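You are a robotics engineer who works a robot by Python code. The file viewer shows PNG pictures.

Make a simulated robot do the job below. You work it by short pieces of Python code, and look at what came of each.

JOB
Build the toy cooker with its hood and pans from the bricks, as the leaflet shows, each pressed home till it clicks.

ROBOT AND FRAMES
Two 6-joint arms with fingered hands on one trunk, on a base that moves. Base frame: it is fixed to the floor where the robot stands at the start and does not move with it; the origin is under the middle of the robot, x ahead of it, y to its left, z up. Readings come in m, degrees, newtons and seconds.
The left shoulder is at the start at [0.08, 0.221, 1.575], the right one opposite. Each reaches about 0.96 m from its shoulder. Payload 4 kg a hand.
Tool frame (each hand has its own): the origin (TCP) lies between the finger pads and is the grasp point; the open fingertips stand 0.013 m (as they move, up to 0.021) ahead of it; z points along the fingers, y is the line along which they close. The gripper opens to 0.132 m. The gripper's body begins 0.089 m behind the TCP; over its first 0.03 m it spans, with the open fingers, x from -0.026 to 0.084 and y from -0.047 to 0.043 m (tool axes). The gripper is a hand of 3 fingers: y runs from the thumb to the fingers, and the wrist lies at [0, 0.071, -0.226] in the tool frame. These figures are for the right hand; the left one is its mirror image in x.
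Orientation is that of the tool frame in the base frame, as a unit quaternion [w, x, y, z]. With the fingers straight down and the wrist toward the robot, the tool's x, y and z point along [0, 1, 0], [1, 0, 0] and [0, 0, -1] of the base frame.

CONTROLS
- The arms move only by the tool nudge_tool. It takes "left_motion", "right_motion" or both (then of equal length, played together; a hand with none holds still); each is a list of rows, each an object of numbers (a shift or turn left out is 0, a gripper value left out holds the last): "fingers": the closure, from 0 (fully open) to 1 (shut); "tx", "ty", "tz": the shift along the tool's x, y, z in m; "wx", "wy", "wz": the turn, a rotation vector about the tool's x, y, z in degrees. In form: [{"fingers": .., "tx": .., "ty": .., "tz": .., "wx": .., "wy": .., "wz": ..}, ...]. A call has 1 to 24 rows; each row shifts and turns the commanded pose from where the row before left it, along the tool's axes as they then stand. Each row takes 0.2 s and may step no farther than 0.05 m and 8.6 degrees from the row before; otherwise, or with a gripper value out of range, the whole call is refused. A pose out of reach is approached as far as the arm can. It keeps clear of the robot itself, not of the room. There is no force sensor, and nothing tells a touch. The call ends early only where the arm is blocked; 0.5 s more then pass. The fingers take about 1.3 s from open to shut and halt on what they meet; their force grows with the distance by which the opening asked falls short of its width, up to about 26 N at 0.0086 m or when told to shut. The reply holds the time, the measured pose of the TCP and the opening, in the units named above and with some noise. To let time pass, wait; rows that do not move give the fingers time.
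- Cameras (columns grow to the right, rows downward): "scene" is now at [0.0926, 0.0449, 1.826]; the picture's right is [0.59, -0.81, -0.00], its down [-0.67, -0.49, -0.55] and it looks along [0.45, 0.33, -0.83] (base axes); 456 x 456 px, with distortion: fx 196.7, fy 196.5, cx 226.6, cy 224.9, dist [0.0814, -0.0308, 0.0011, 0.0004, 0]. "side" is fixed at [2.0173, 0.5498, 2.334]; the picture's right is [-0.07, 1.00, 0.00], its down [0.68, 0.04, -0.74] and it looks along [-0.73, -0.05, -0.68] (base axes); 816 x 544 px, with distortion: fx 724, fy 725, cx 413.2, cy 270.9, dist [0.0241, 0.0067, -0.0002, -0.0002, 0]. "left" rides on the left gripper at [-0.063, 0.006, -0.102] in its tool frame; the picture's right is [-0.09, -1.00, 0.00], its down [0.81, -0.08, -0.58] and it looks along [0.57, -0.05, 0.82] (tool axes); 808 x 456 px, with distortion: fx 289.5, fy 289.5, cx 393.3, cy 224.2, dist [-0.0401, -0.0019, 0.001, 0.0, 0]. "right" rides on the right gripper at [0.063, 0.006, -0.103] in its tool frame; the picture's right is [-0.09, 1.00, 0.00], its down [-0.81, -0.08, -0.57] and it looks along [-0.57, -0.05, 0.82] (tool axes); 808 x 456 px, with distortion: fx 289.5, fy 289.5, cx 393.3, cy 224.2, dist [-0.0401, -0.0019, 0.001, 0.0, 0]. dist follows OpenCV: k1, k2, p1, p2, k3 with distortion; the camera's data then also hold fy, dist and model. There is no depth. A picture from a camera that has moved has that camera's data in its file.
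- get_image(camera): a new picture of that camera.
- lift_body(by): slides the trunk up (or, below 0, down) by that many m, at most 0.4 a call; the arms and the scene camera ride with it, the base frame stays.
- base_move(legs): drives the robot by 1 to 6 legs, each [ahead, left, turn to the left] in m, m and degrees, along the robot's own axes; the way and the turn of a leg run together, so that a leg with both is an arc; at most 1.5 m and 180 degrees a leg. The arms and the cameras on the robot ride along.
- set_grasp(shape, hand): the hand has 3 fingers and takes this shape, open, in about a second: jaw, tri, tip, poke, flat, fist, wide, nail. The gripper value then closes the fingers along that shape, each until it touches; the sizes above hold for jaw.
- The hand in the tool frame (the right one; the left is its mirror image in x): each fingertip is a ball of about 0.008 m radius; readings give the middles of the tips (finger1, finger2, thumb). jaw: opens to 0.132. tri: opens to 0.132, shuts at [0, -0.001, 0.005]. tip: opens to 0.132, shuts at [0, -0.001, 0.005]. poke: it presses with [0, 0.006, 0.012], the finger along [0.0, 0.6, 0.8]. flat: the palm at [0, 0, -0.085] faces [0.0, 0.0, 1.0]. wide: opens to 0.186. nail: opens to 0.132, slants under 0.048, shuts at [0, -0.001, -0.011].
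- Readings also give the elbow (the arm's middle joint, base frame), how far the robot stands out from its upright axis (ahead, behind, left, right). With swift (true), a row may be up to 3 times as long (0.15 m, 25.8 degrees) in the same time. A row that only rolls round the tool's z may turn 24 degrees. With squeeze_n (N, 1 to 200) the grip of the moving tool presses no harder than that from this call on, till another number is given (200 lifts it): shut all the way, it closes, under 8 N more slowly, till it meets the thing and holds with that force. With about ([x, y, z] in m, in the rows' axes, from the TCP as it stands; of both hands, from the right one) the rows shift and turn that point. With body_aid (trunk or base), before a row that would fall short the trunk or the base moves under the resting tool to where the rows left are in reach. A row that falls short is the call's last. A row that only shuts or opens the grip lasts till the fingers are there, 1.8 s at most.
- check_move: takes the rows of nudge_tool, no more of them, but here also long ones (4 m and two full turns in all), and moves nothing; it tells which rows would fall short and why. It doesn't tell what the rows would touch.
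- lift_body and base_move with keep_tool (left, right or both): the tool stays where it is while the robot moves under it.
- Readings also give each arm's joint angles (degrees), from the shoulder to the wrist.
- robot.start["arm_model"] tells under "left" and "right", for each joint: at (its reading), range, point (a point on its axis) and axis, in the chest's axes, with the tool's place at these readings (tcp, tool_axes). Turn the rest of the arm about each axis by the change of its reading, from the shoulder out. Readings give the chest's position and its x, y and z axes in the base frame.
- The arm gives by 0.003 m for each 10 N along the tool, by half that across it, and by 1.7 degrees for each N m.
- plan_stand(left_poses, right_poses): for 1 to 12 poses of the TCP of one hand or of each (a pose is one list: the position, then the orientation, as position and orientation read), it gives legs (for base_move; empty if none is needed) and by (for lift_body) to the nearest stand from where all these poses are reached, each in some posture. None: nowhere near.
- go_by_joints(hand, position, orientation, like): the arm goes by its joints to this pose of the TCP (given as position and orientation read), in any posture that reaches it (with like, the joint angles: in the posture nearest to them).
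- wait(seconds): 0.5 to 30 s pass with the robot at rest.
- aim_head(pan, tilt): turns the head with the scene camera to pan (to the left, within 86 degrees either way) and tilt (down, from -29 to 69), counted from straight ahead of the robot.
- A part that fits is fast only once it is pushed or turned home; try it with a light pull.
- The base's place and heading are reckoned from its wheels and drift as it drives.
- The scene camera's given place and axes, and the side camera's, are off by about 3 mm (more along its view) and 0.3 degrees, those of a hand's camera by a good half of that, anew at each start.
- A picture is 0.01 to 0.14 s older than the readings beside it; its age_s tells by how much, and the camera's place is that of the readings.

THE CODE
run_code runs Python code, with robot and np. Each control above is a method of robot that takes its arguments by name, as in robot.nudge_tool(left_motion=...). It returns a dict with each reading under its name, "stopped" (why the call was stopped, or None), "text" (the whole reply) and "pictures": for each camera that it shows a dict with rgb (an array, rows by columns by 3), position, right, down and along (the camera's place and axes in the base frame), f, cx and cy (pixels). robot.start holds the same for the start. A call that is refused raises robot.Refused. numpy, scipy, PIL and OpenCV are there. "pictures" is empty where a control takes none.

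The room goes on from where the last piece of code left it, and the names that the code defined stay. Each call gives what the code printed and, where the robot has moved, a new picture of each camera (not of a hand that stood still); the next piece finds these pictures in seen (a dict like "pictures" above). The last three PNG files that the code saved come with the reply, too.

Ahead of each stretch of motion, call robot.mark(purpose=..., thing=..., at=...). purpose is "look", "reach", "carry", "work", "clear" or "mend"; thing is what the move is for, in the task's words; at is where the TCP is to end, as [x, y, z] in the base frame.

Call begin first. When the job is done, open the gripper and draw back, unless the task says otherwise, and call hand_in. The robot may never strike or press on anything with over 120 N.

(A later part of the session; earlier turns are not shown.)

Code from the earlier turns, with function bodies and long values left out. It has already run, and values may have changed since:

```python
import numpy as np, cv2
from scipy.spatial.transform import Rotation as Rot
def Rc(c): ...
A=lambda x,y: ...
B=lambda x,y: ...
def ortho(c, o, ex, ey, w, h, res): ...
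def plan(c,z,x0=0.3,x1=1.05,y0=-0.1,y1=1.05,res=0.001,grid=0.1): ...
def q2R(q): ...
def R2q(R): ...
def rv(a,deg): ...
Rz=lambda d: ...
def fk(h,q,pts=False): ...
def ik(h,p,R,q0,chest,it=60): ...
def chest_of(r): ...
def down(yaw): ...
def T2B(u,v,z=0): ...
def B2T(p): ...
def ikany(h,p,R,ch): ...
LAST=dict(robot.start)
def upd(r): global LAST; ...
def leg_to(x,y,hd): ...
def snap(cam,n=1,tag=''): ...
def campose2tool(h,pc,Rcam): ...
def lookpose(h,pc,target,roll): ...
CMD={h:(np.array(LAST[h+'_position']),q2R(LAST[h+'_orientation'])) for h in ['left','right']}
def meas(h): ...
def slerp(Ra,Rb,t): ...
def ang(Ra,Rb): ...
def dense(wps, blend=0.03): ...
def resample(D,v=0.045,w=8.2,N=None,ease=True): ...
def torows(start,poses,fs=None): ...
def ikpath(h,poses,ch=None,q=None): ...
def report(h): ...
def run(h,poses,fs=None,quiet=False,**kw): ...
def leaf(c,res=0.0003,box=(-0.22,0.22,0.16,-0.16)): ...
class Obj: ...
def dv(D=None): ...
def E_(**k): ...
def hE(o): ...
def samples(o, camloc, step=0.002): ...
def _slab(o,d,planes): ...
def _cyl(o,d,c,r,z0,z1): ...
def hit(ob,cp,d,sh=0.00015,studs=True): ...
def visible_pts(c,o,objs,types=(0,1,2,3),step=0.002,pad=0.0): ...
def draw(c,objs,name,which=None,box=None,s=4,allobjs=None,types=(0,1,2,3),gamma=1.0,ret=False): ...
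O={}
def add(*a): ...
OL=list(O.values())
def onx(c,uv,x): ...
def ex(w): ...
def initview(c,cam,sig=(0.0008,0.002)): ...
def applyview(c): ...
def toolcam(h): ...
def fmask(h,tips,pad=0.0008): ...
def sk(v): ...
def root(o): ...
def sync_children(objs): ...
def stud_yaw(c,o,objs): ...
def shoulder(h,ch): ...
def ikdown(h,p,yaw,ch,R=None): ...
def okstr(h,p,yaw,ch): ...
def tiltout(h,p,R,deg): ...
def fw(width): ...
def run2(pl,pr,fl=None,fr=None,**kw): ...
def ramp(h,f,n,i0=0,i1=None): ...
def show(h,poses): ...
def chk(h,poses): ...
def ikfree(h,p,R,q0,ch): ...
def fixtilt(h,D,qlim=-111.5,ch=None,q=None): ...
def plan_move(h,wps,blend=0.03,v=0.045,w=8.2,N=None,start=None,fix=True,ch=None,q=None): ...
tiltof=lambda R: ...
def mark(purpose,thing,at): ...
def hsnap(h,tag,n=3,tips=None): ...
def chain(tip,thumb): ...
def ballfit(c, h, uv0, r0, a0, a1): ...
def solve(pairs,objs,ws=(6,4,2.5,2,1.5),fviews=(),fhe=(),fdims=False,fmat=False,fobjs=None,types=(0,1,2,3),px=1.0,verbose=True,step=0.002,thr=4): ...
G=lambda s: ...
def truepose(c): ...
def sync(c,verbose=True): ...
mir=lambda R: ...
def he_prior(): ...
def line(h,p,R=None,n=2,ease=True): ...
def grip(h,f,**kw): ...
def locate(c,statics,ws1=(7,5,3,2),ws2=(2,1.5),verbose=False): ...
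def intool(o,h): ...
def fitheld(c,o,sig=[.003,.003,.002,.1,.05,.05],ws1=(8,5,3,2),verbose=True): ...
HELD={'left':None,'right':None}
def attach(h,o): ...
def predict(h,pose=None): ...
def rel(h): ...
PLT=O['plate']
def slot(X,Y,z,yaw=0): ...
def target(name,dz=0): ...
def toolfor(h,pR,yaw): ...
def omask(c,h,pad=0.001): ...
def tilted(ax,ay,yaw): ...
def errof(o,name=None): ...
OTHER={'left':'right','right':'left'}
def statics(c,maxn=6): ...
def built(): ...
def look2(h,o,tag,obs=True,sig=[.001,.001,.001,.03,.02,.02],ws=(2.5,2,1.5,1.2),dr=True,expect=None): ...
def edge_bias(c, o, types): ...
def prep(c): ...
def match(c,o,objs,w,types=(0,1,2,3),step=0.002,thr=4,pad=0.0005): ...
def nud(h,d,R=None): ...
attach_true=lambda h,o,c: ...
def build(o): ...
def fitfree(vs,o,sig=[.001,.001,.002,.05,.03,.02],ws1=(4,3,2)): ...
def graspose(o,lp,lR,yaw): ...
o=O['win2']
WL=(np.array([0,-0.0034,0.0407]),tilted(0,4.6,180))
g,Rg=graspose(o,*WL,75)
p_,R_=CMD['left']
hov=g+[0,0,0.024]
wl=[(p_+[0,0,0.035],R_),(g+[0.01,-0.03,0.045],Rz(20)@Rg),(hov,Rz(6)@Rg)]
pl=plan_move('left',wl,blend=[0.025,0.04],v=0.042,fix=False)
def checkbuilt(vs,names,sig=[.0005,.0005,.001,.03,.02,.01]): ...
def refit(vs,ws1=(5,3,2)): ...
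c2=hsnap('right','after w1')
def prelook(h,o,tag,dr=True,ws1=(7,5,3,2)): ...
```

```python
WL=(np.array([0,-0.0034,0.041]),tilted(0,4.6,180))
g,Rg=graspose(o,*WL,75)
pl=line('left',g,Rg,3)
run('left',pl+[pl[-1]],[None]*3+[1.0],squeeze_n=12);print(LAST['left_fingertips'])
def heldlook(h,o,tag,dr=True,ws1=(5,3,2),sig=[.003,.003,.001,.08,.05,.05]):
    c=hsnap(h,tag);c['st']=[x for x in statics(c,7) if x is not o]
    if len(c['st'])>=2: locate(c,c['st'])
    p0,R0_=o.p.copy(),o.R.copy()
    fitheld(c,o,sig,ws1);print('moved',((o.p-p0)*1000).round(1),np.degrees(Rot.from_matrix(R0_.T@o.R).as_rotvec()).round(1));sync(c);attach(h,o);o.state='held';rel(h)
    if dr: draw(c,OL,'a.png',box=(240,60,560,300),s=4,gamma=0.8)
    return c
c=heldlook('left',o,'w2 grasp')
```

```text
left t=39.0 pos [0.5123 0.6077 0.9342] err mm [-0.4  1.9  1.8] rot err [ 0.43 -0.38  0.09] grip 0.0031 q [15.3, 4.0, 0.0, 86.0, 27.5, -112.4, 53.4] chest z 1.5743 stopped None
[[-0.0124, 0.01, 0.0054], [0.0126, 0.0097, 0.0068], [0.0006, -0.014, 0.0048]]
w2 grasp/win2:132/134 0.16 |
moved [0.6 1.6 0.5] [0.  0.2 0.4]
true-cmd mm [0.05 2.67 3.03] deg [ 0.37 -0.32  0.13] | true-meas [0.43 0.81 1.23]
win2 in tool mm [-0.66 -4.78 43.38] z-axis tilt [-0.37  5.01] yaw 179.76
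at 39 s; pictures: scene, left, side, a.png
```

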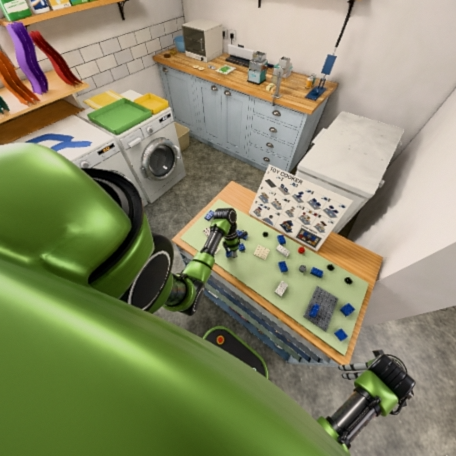

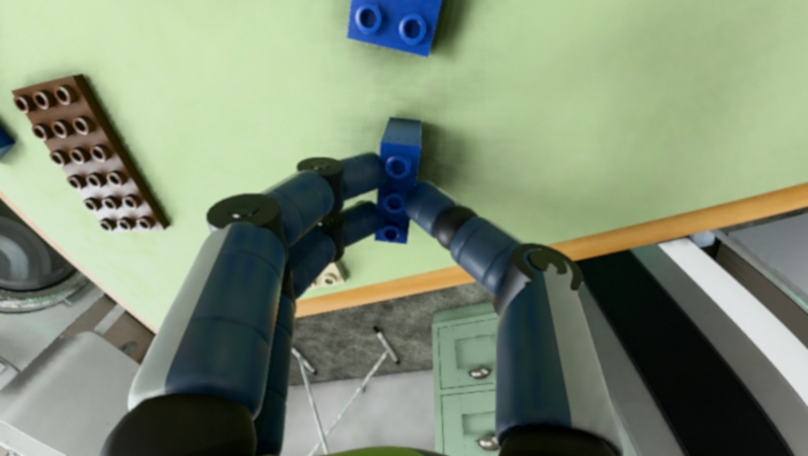

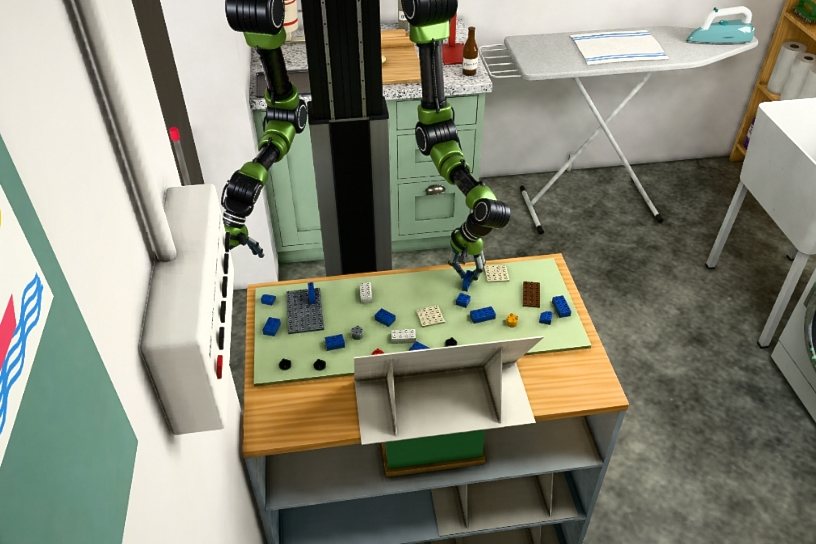

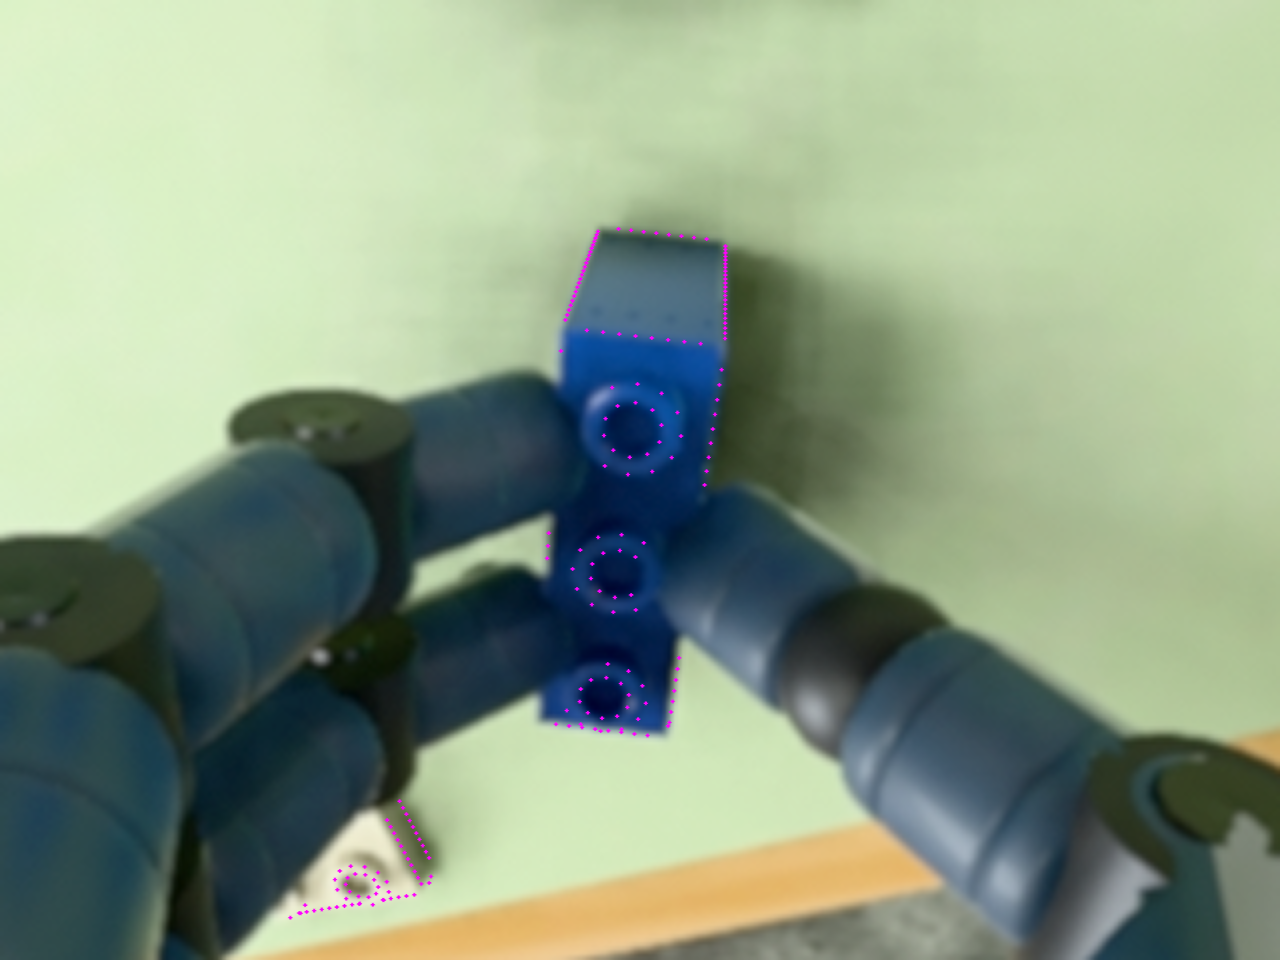

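```python
CMD['left']=c['cmd'];p_,R_=CMD['left']
up=p_+[0.004,-0.004,0.028]
mark('carry','second window brick',target('win2')[0]+[0,0,0.043])
run('left',[(p_+[0,0,0.008],R_),(p_+[0.001,-0.001,0.02],Rz(4)@R_),(up,Rz(9)@R_)])
print(LAST['left_fingertips'])
predict('left',meas('left'));c=heldlook('left',o,'w2 lifted',ws1=(6,4,3,2),sig=[.003,.003,.003,.08,.05,.05])
```

```text
left t=40.6 pos [0.5162 0.6044 0.9614] err mm [-0.5  2.6  1. ] rot err [ 0.44 -0.01 -0.14] grip 0.0058 q [15.2, 3.2, 0.0, 91.4, 31.2, -112.2, 64.2] chest z 1.5755 stopped None
[[-0.0112, 0.0097, 0.005], [0.0122, 0.0086, 0.0052], [0.0002, -0.0108, 0.0025]]
w2 lifted/win2:117/120 0.13 |
moved [-0.3  1.4  0.5] [-0.3  0.4  0.3]
true-cmd mm [-0.3   3.71  0.35] deg [ 0.37 -0.05 -0.15] | true-meas [ 0.17  1.16 -0.64]
win2 in tool mm [-0.08 -4.41 42.31] z-axis tilt [-0.81  5.29] yaw 179.52
at 41 s; pictures: scene, left, side, a.png
```

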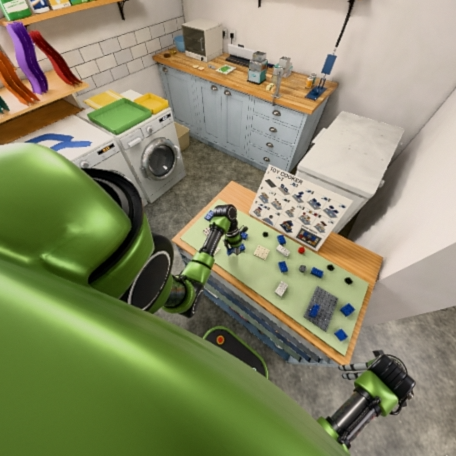

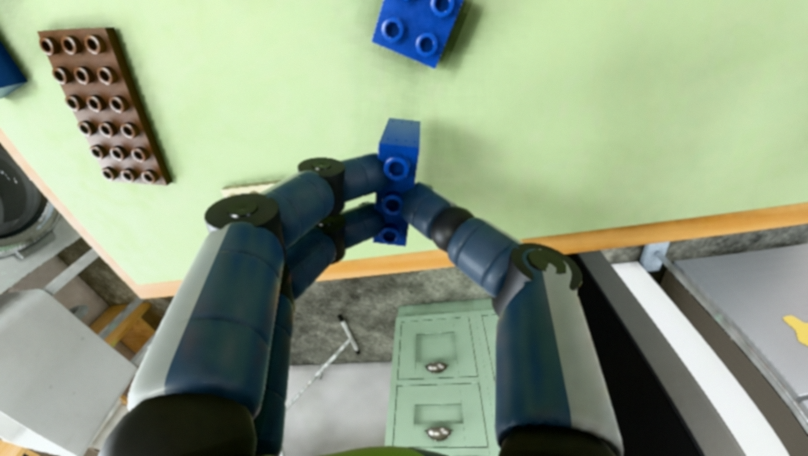

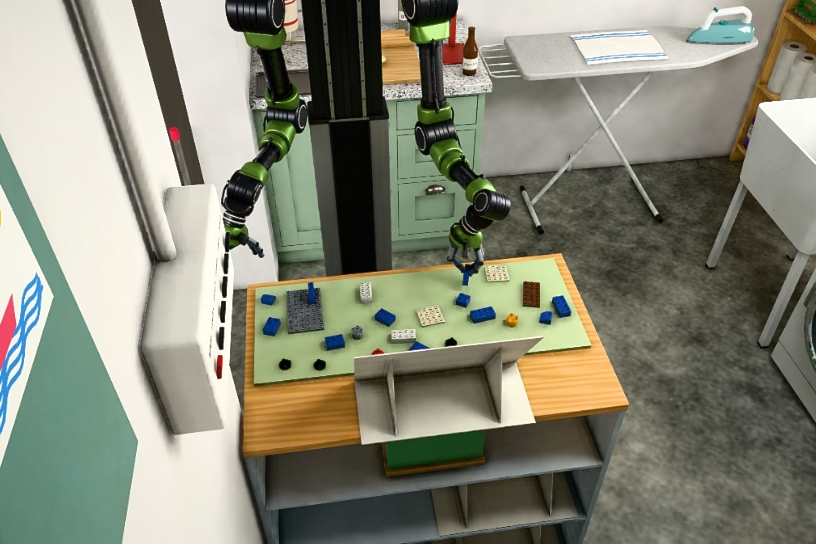

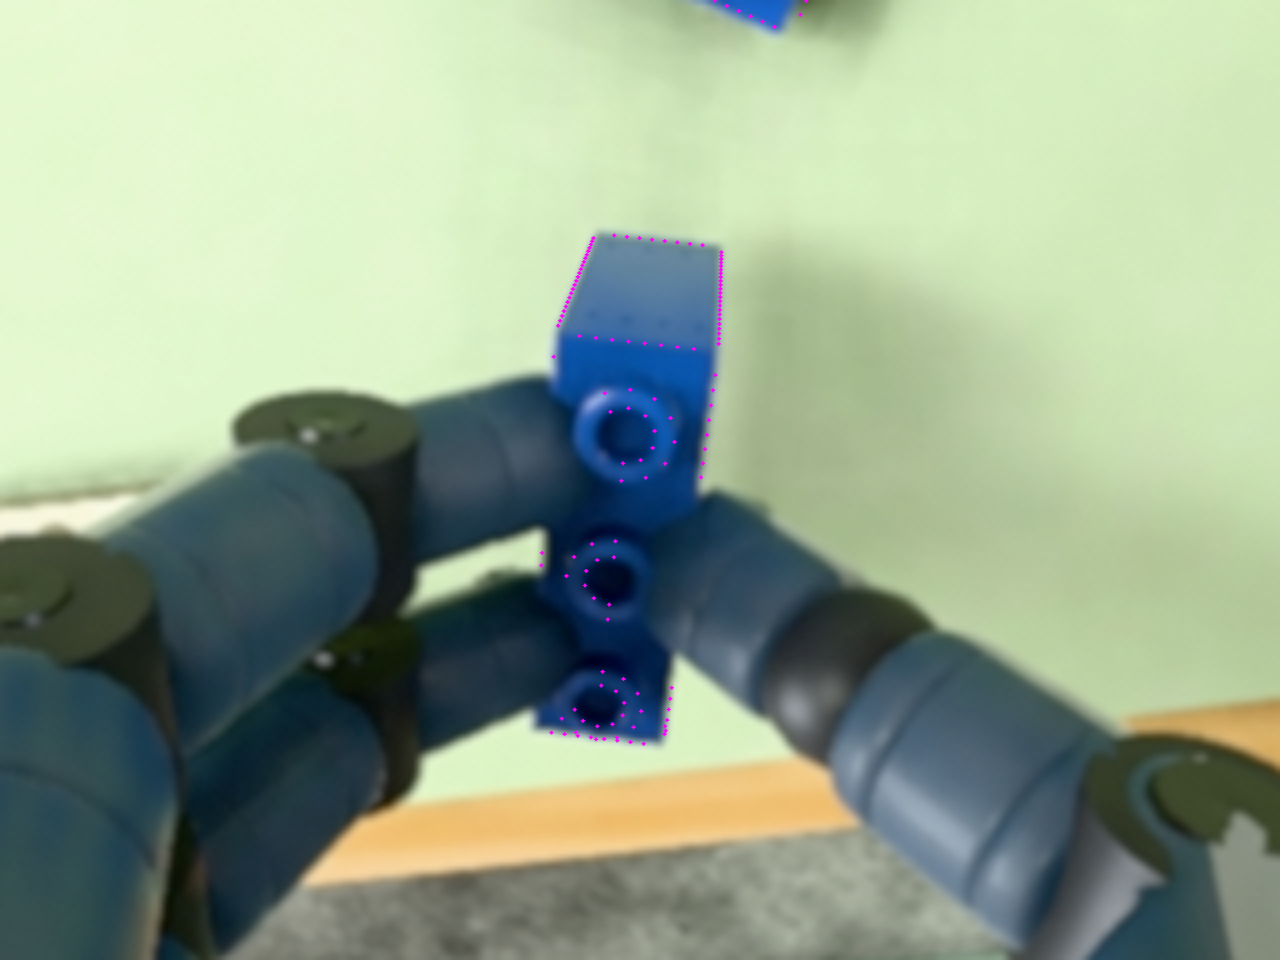

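```python
CMD['left']=(CMD['left'][0]-np.array([0,0.0015,0]),CMD['left'][1])
def carry(h,name,yaw,dz,zc,via=None,hold=1,blend=(0.04,0.025),go=True,pR=None,off=(0,0,0),fix=True):
    ph,Rh=toolfor(h,pR or target(name,dz),yaw);ph=ph+PLT.R@np.array(off);p_,R_=CMD[h]
    d=ph-p_;d[2]=0;d/=np.linalg.norm(d)
    w=[(np.r_[p_[:2]+d[:2]*0.015,max(zc,p_[2])],slerp(R_,Rh,0.12) if via is None else R_)]+(via or [])+[(np.r_[ph[:2]-d[:2]*0.004,max(zc,ph[2]+0.02)],Rh),(ph,Rh)]
    pl=plan_move(h,w,blend=[blend[0]]+[0.08]*len(via or [])+[blend[1]],v=0.042,fix=fix);pl+= [pl[-1]]*hold
    Q=show(h,pl);Qe,E=ikpath(h,pl+[(ph-[0,0,dz+0.008],Rh)])
    if go and E.max()<5e-4: run(h,pl)
    else: print('NOT RUN',E.round(4))
    return pl
pl=carry('left','win2',103,0.010,0.987)
vs=look2('left',o,'w2 hover',sig=[.0005,.0005,.0005,.02,.01,.01],ws=(1.5,1.5,1.5,1.2))
```

```text
left 14 rows; max err 0.0000 q4 min 52 q6 min -111.5 q7 [ 68. 117.] bad rows [] z min 0.950
left t=44.5 pos [0.6777 0.1934 0.9508] err mm [2.9 0.5 0.6] rot err [ 0.03  0.01 -0.11] grip 0.0057 q [-36.7, 29.1, 0.0, 53.5, 30.1, -62.8, 117.6] chest z 1.5751 stopped None
w2 hover/win2:109/120 0.20 | w2 hover/plate:893/934 0.26 | w2 hover obs/win2:81/81 0.21 | w2 hover obs/plate:1313/1339 0.24 |
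ERR (array([ 2.66, -0.34, 11.4 ]), array([ 0.19,  0.07, -0.23])) sd [0.23 0.21 0.28] | plate [0.642  0.1601 0.8913] 13.0 | tool-cmd (plate axes) [ 2.19 -0.58  0.87] in tool [-0.66 -4.33 41.79]
at 44 s; pictures: scene, left, side, a.png
```

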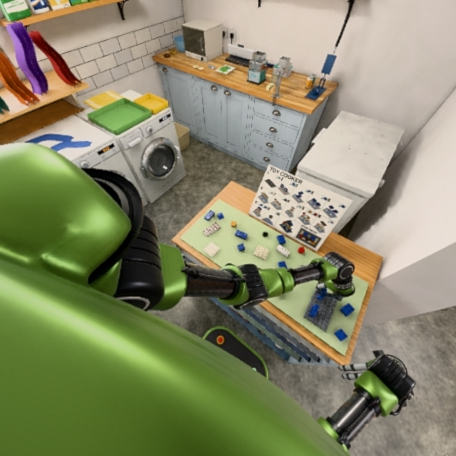

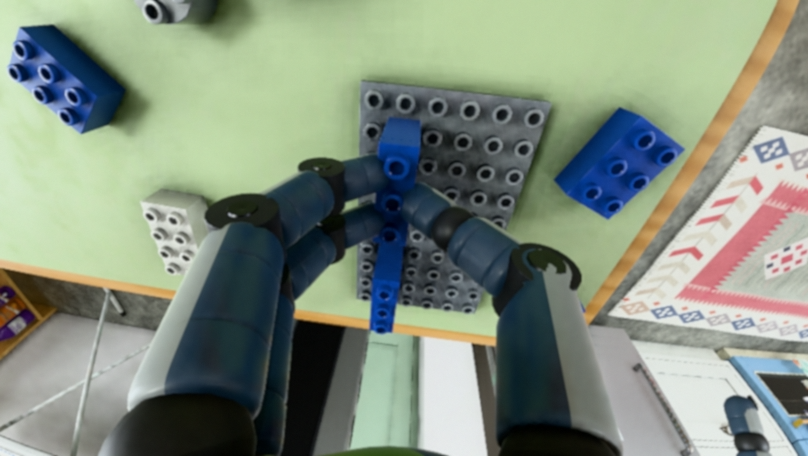

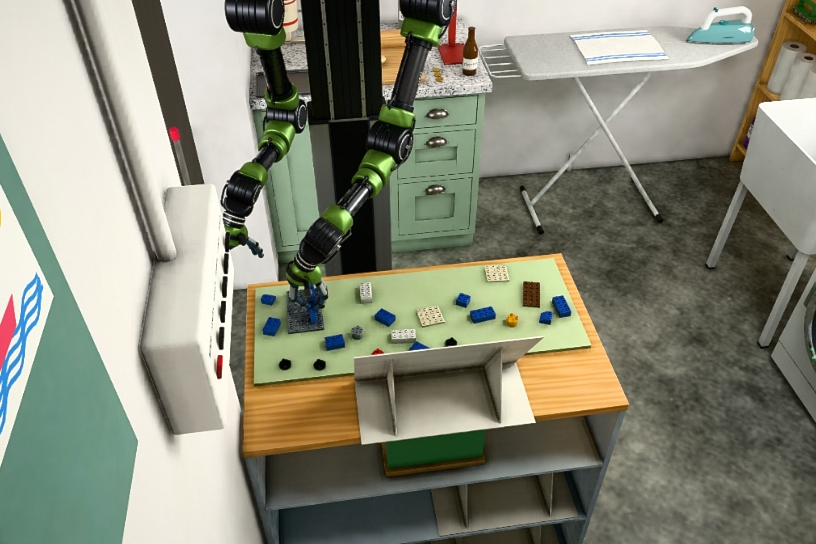

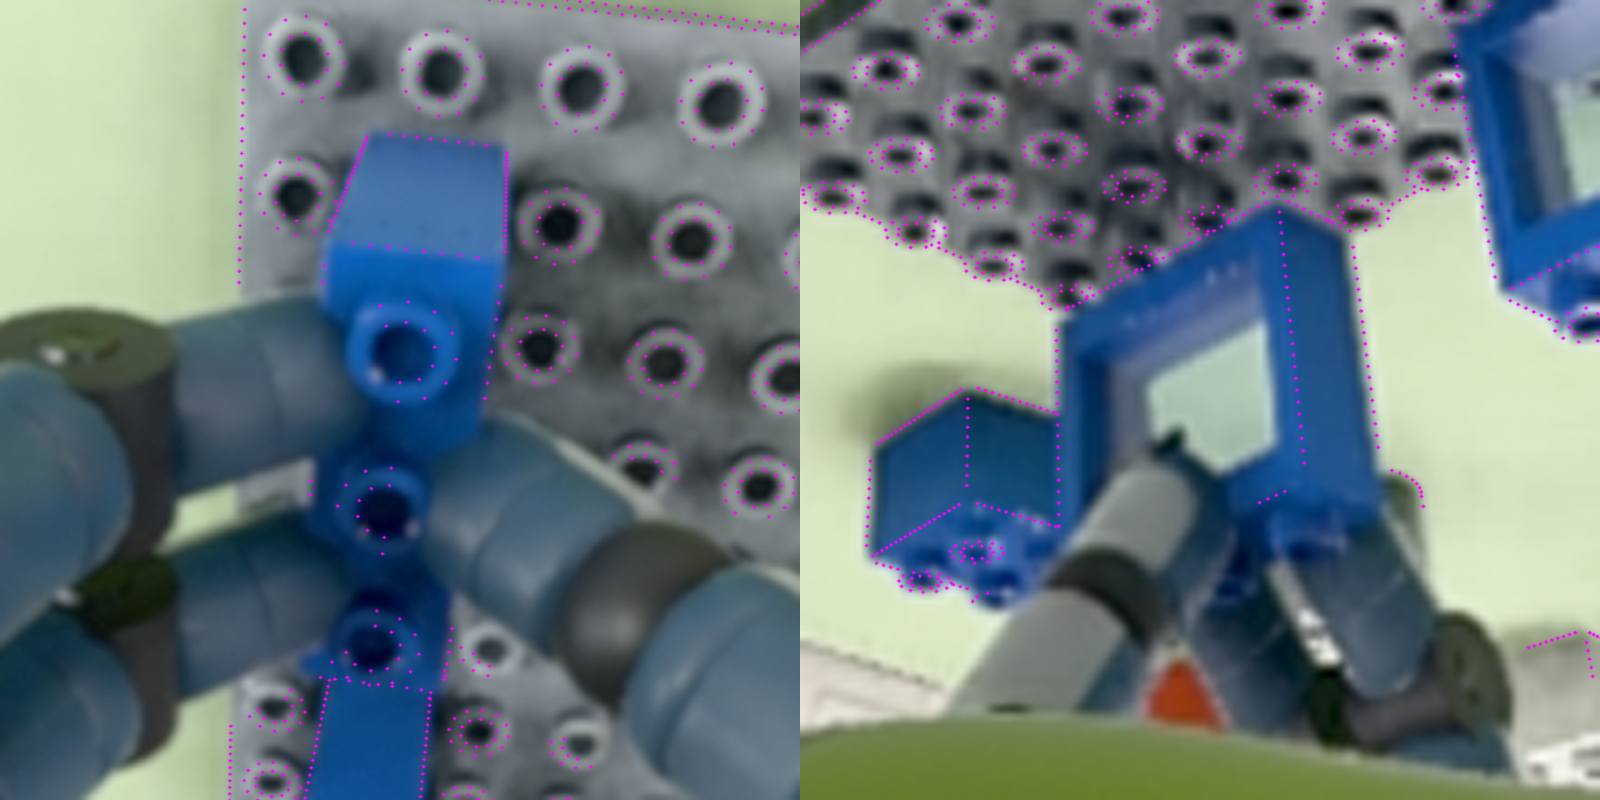

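```python
def align(h,o,vs,dz,rot=True,n=2,hold=0,name=None,off=(0,0,0),**kw):
    c=vs[0];attach_true(h,o,c);sync(c,False)
    tp,tR=target(name or o.name,dz);tp=tp+PLT.R@np.array(off)
    p,R=toolfor(h,(tp,tR),np.degrees(np.arctan2(CMD[h][1][1,1],CMD[h][1][0,1])))
    if not rot: R=CMD[h][1];p=tp-R@HELD[h][1]
    p0=CMD[h][0];poses=[]
    for i in range(n):
        t=(i+1)/n;q=p.copy();q[2]=p0[2]+(p[2]-p0[2])*t;poses.append((q,R))
    run(h,poses+[poses[-1]]*hold,**kw)
TIGHT=dict(sig=[.0005,.0005,.0005,.02,.01,.01],ws=(1.5,1.5,1.5,1.2))
align('left',o,vs,0.0055,hold=1)
vs=look2('left',o,'w2 low',**TIGHT)
e=errof(o)[0]
if np.abs(e[:2]).max()<1.5:
    align('left',o,vs,0.0012,rot=False,n=3,hold=1)
    vs=look2('left',o,'w2 set',sig=[.0007,.0007,.0015,.03,.02,.01],ws=(2.5,2,1.5,1.2));print(LAST['left_fingertips'])
```

```text
left t=45.4 pos [0.6743 0.1924 0.9437] err mm [ 0.  -0.3 -1.5] rot err [-0.08 -0.23  0.34] grip 0.0057 q [-36.8, 28.5, 0.0, 53.0, 30.4, -61.3, 117.4] chest z 1.5751 stopped None
w2 low/win2:116/120 0.23 | w2 low/plate:909/957 0.27 | w2 low obs/win2:84/88 0.24 | w2 low obs/plate:1259/1276 0.24 |
ERR (array([ 0.05, -0.24,  4.23]), array([-0.12, -0.22,  0.21])) sd [0.22 0.21 0.26] | plate [0.642  0.1601 0.8913] 13.0 | tool-cmd (plate axes) [-0.26 -0.16 -1.55] in tool [-0.89 -4.28 41.52]
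left t=46.7 pos [0.6747 0.1923 0.9433] err mm [ 0.8 -0.4  2.7] rot err [0.01 0.02 0.06] grip 0.0028 q [-36.8, 28.9, 0.0, 52.3, 30.4, -61.1, 117.2] chest z 1.5751 stopped None
w2 set/win2:21/66 0.70 | w2 set/plate:581/883 0.38 | w2 set obs/win2:48/84 0.22 | w2 set obs/plate:1122/1278 0.29 |
ERR (array([-0.32,  0.55,  3.49]), array([-0.2 , -0.44,  0.25])) sd [0.44 0.45 0.57] | plate [0.6425 0.1596 0.8913] 12.82 | tool-cmd (plate axes) [ 0.45 -0.44  2.78] in tool [-0.46 -4.13 42.02]
[[-0.0116, 0.0024, 0.0023], [0.0121, 0.0021, 0.0022], [-0.0002, -0.0002, -0.0018]]
at 47 s; pictures: scene, left, side, a.png
```

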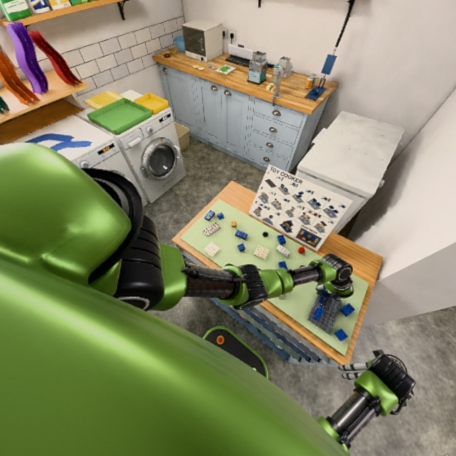

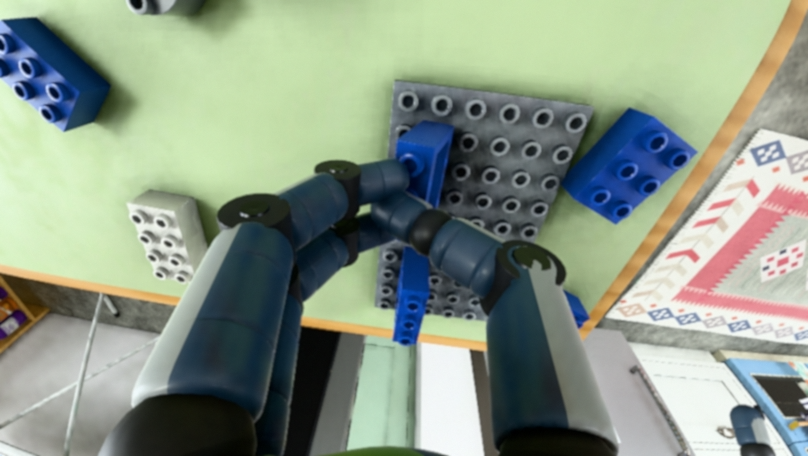

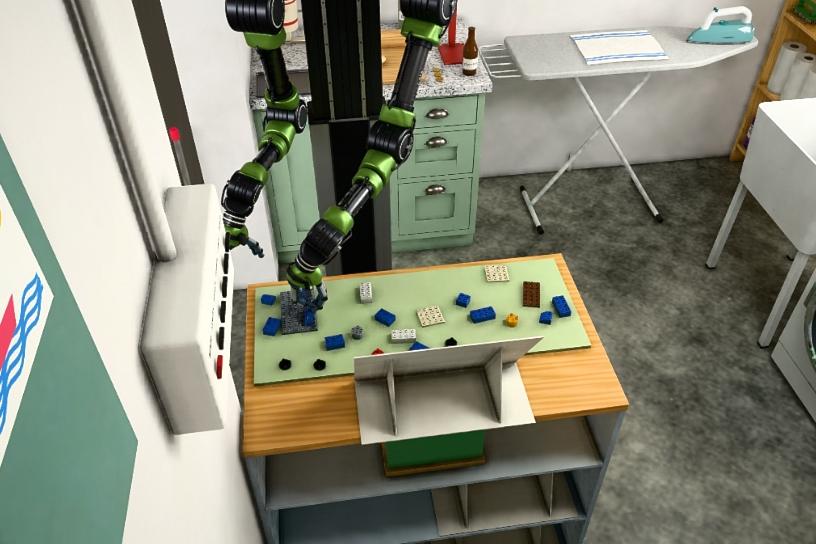

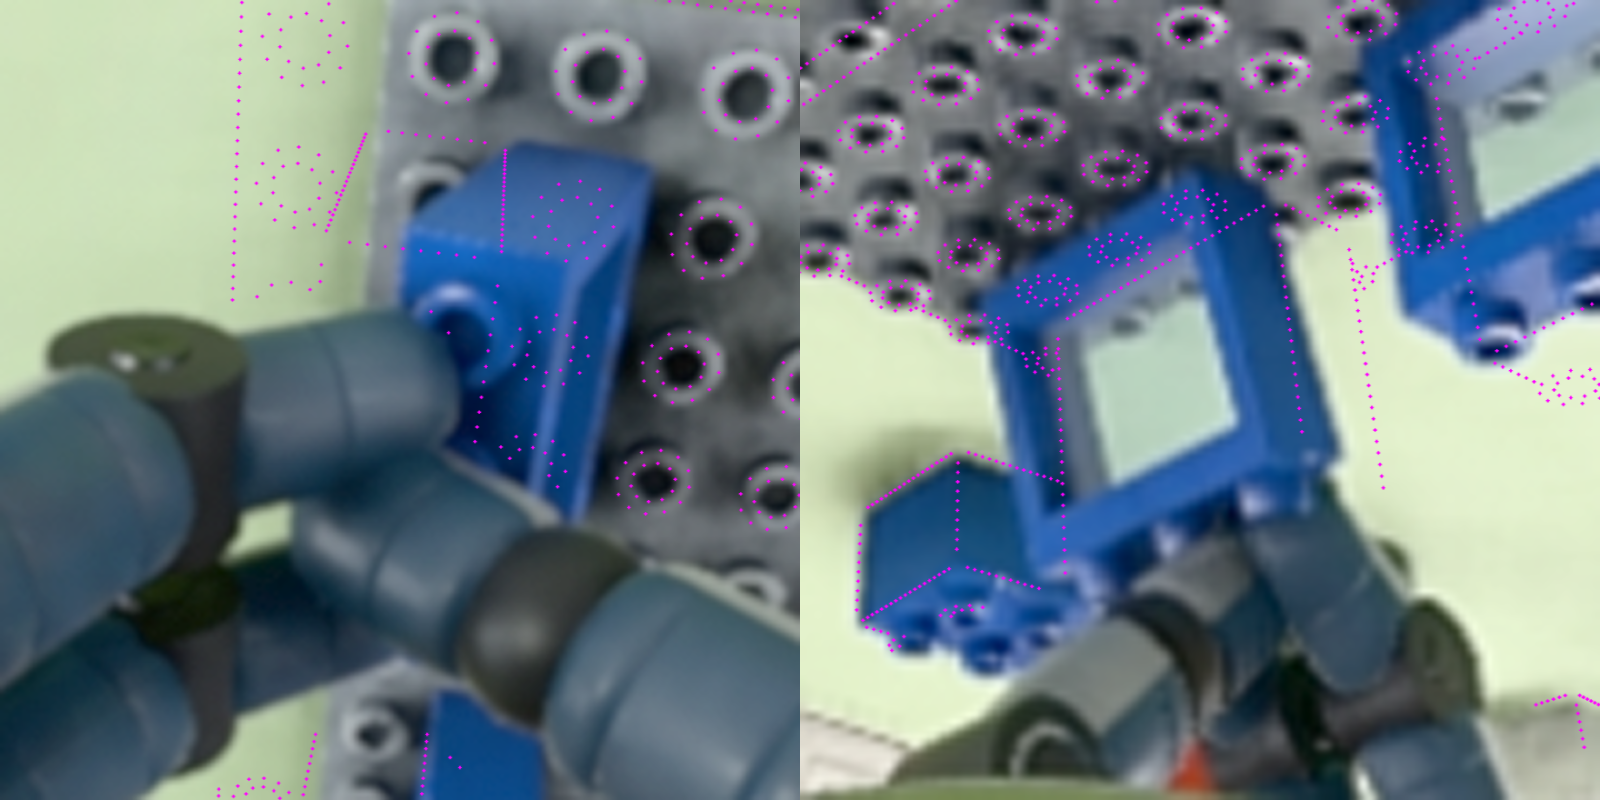

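```python
HELD['left']=None;o.state='loose';c,c2=vs
PLT.p=PLT.p+PLT.R@np.array([0,-0.016,0]);sync_children(OL)
o.R=PLT.R@rv([1,0,0],-10);o.p=target('win2',0.002)[0]
for v in vs: v['dl'][:]=0;applyview(v)
refit(vs)
sp=(o.p.copy(),o.R.copy(),[.002,.002,.002,.1,.05,.05],o.R.copy())
solve([(v,[o]) for v in vs],OL,ws=(7,5,3,2),fobjs={o:sp},types=(0,3));solve([(v,[o]) for v in vs],OL,ws=(2,1.5),fobjs={o:sp})
print(errof(o));p,R=truepose(c)
print('tips in plate frame rel slot',[(PLT.R.T@(p+R@np.array(t)-target('win2')[0])*1000).round(1) for t in LAST['left_fingertips']])
print('tips in window frame',[(o.R.T@(p+R@np.array(t)-o.p)*1000).round(1) for t in LAST['left_fingertips']])
checkbuilt(vs,['win1'])
draw(c,OL,'a.png',box=(340,60,720,360),s=4,gamma=0.7);draw(c2,OL,'b.png',box=(280,260,530,440),s=6,gamma=0.7)
```

```text
plate [0.6461 0.1438 0.8913] 12.83
w2 set/win2:67/86 0.14 | w2 set obs/win2:101/106 0.69 |
w2 set/win2:74/107 0.16 | w2 set obs/win2:92/104 0.60 |
(array([-1.05,  0.31,  4.43]), array([-8.29,  0.85,  0.09]))
tips in plate frame rel slot [array([10.1, 19.7, 43.9]), array([-13.6,  19.4,  43.5]), array([-1.3, 16.8, 47.5])]
tips in window frame [array([10.6, 13.5, 42. ]), array([-13.1,  13.3,  41.3]), array([-0.9, 10.1, 45. ])]
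check win1 (array([-0.1 , -0.1 ,  0.05]), array([-0.21,  0.13, -0.17])) sd z 0.12
at 47 s; pictures: a.png, b.png
```

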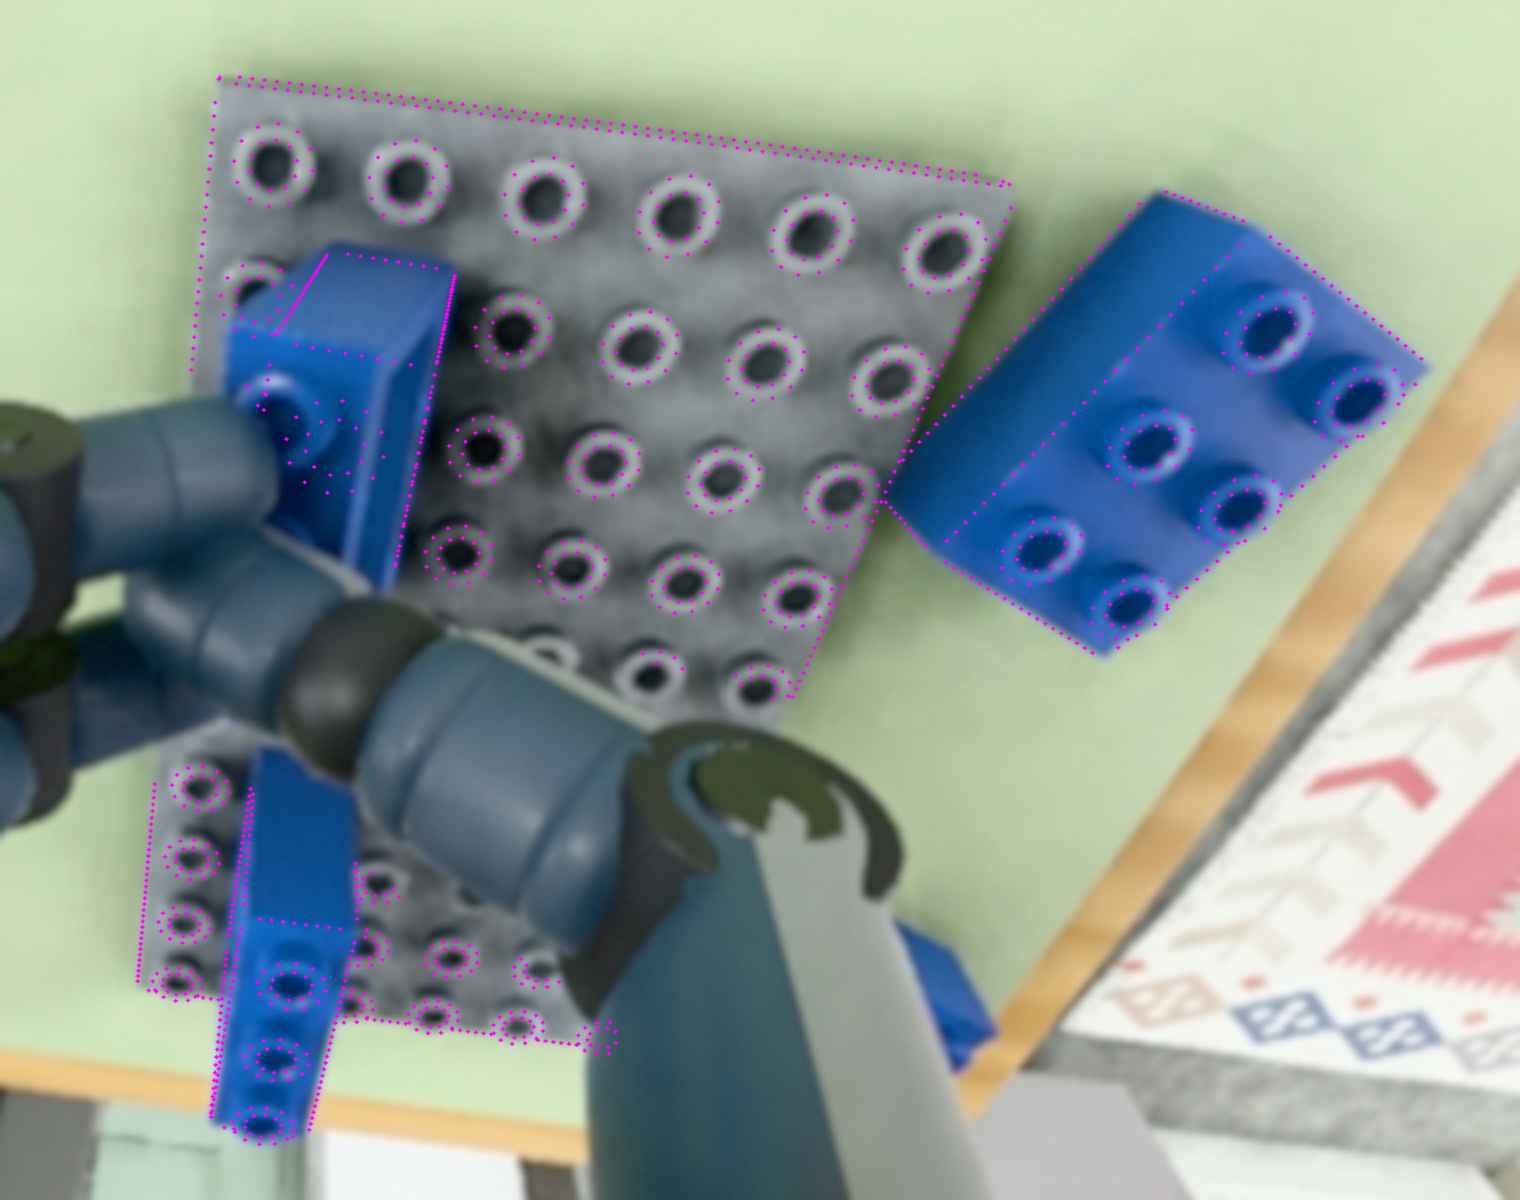

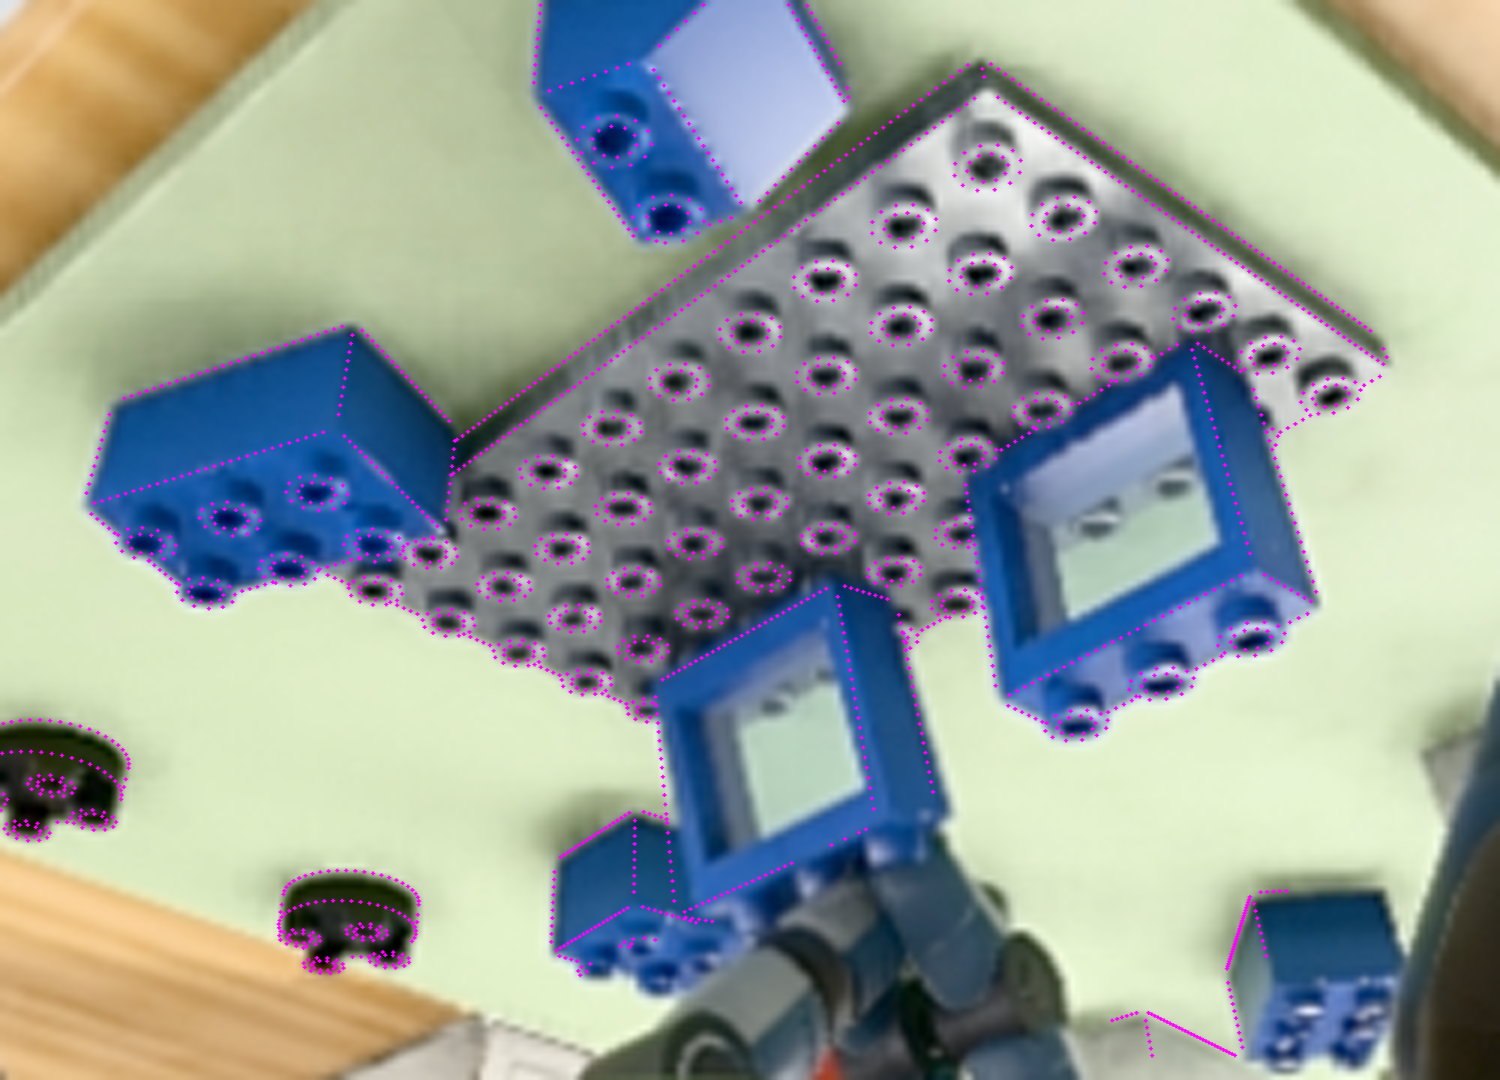

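```python
top=target('win2')[0]+[0,0,0.0426];yw=PLT.yaw+90
p_,R_=CMD['left'];up=top+[0,0,0.024]
mark('mend','second window brick: let it stand on its studs',up)
poses=[(p_+[0,0,0.003],R_),(p_+[0,0,0.008],R_),(p_+[0,0,0.016],R_),(np.r_[(p_[:2]+up[:2])/2,up[2]+0.001],slerp(R_,down(yw),.6)),(up,down(yw)),(up,down(yw))]
run('left',poses,[None,None,None,0.95,fw(0.014),fw(0.014)])
def two(h,tag):
    c=hsnap(h,tag);c2=hsnap(OTHER[h],tag+' obs');c2['mask']=c2['mask']|omask(c2,h);return [c,c2]
vs=two('left','w2 free');o.p,o.R=target('win2',0.003)
refit(vs);fitfree(vs,o,ws1=(6,4,3,2))
draw(vs[0],OL,'a.png',box=(300,30,620,330),s=4,gamma=0.7);draw(vs[1],OL,'b.png',box=(280,260,530,440),s=6,gamma=0.7)
```

```text
left t=48.4 pos [0.6795 0.1765 0.9657] err mm [-0.2  0.4  1.4] rot err [ 0.24 -0.09  0.02] grip 0.014 q [-36.4, 28.1, 0.0, 56.7, 34.9, -62.6, 116.9] chest z 1.5746 stopped None
plate [0.6454 0.1428 0.8913] 13.15
w2 free/win2:102/163 0.52 | w2 free obs/win2:146/173 0.73 |
ERR win2 (array([1.3 , 0.06, 3.68]), array([-2.21, -1.87, -0.57])) sd [0.4  0.46 0.28] plate [0.6453 0.1427 0.8913] 13.15
at 48 s; pictures: scene, left, side, a.png, b.png
```

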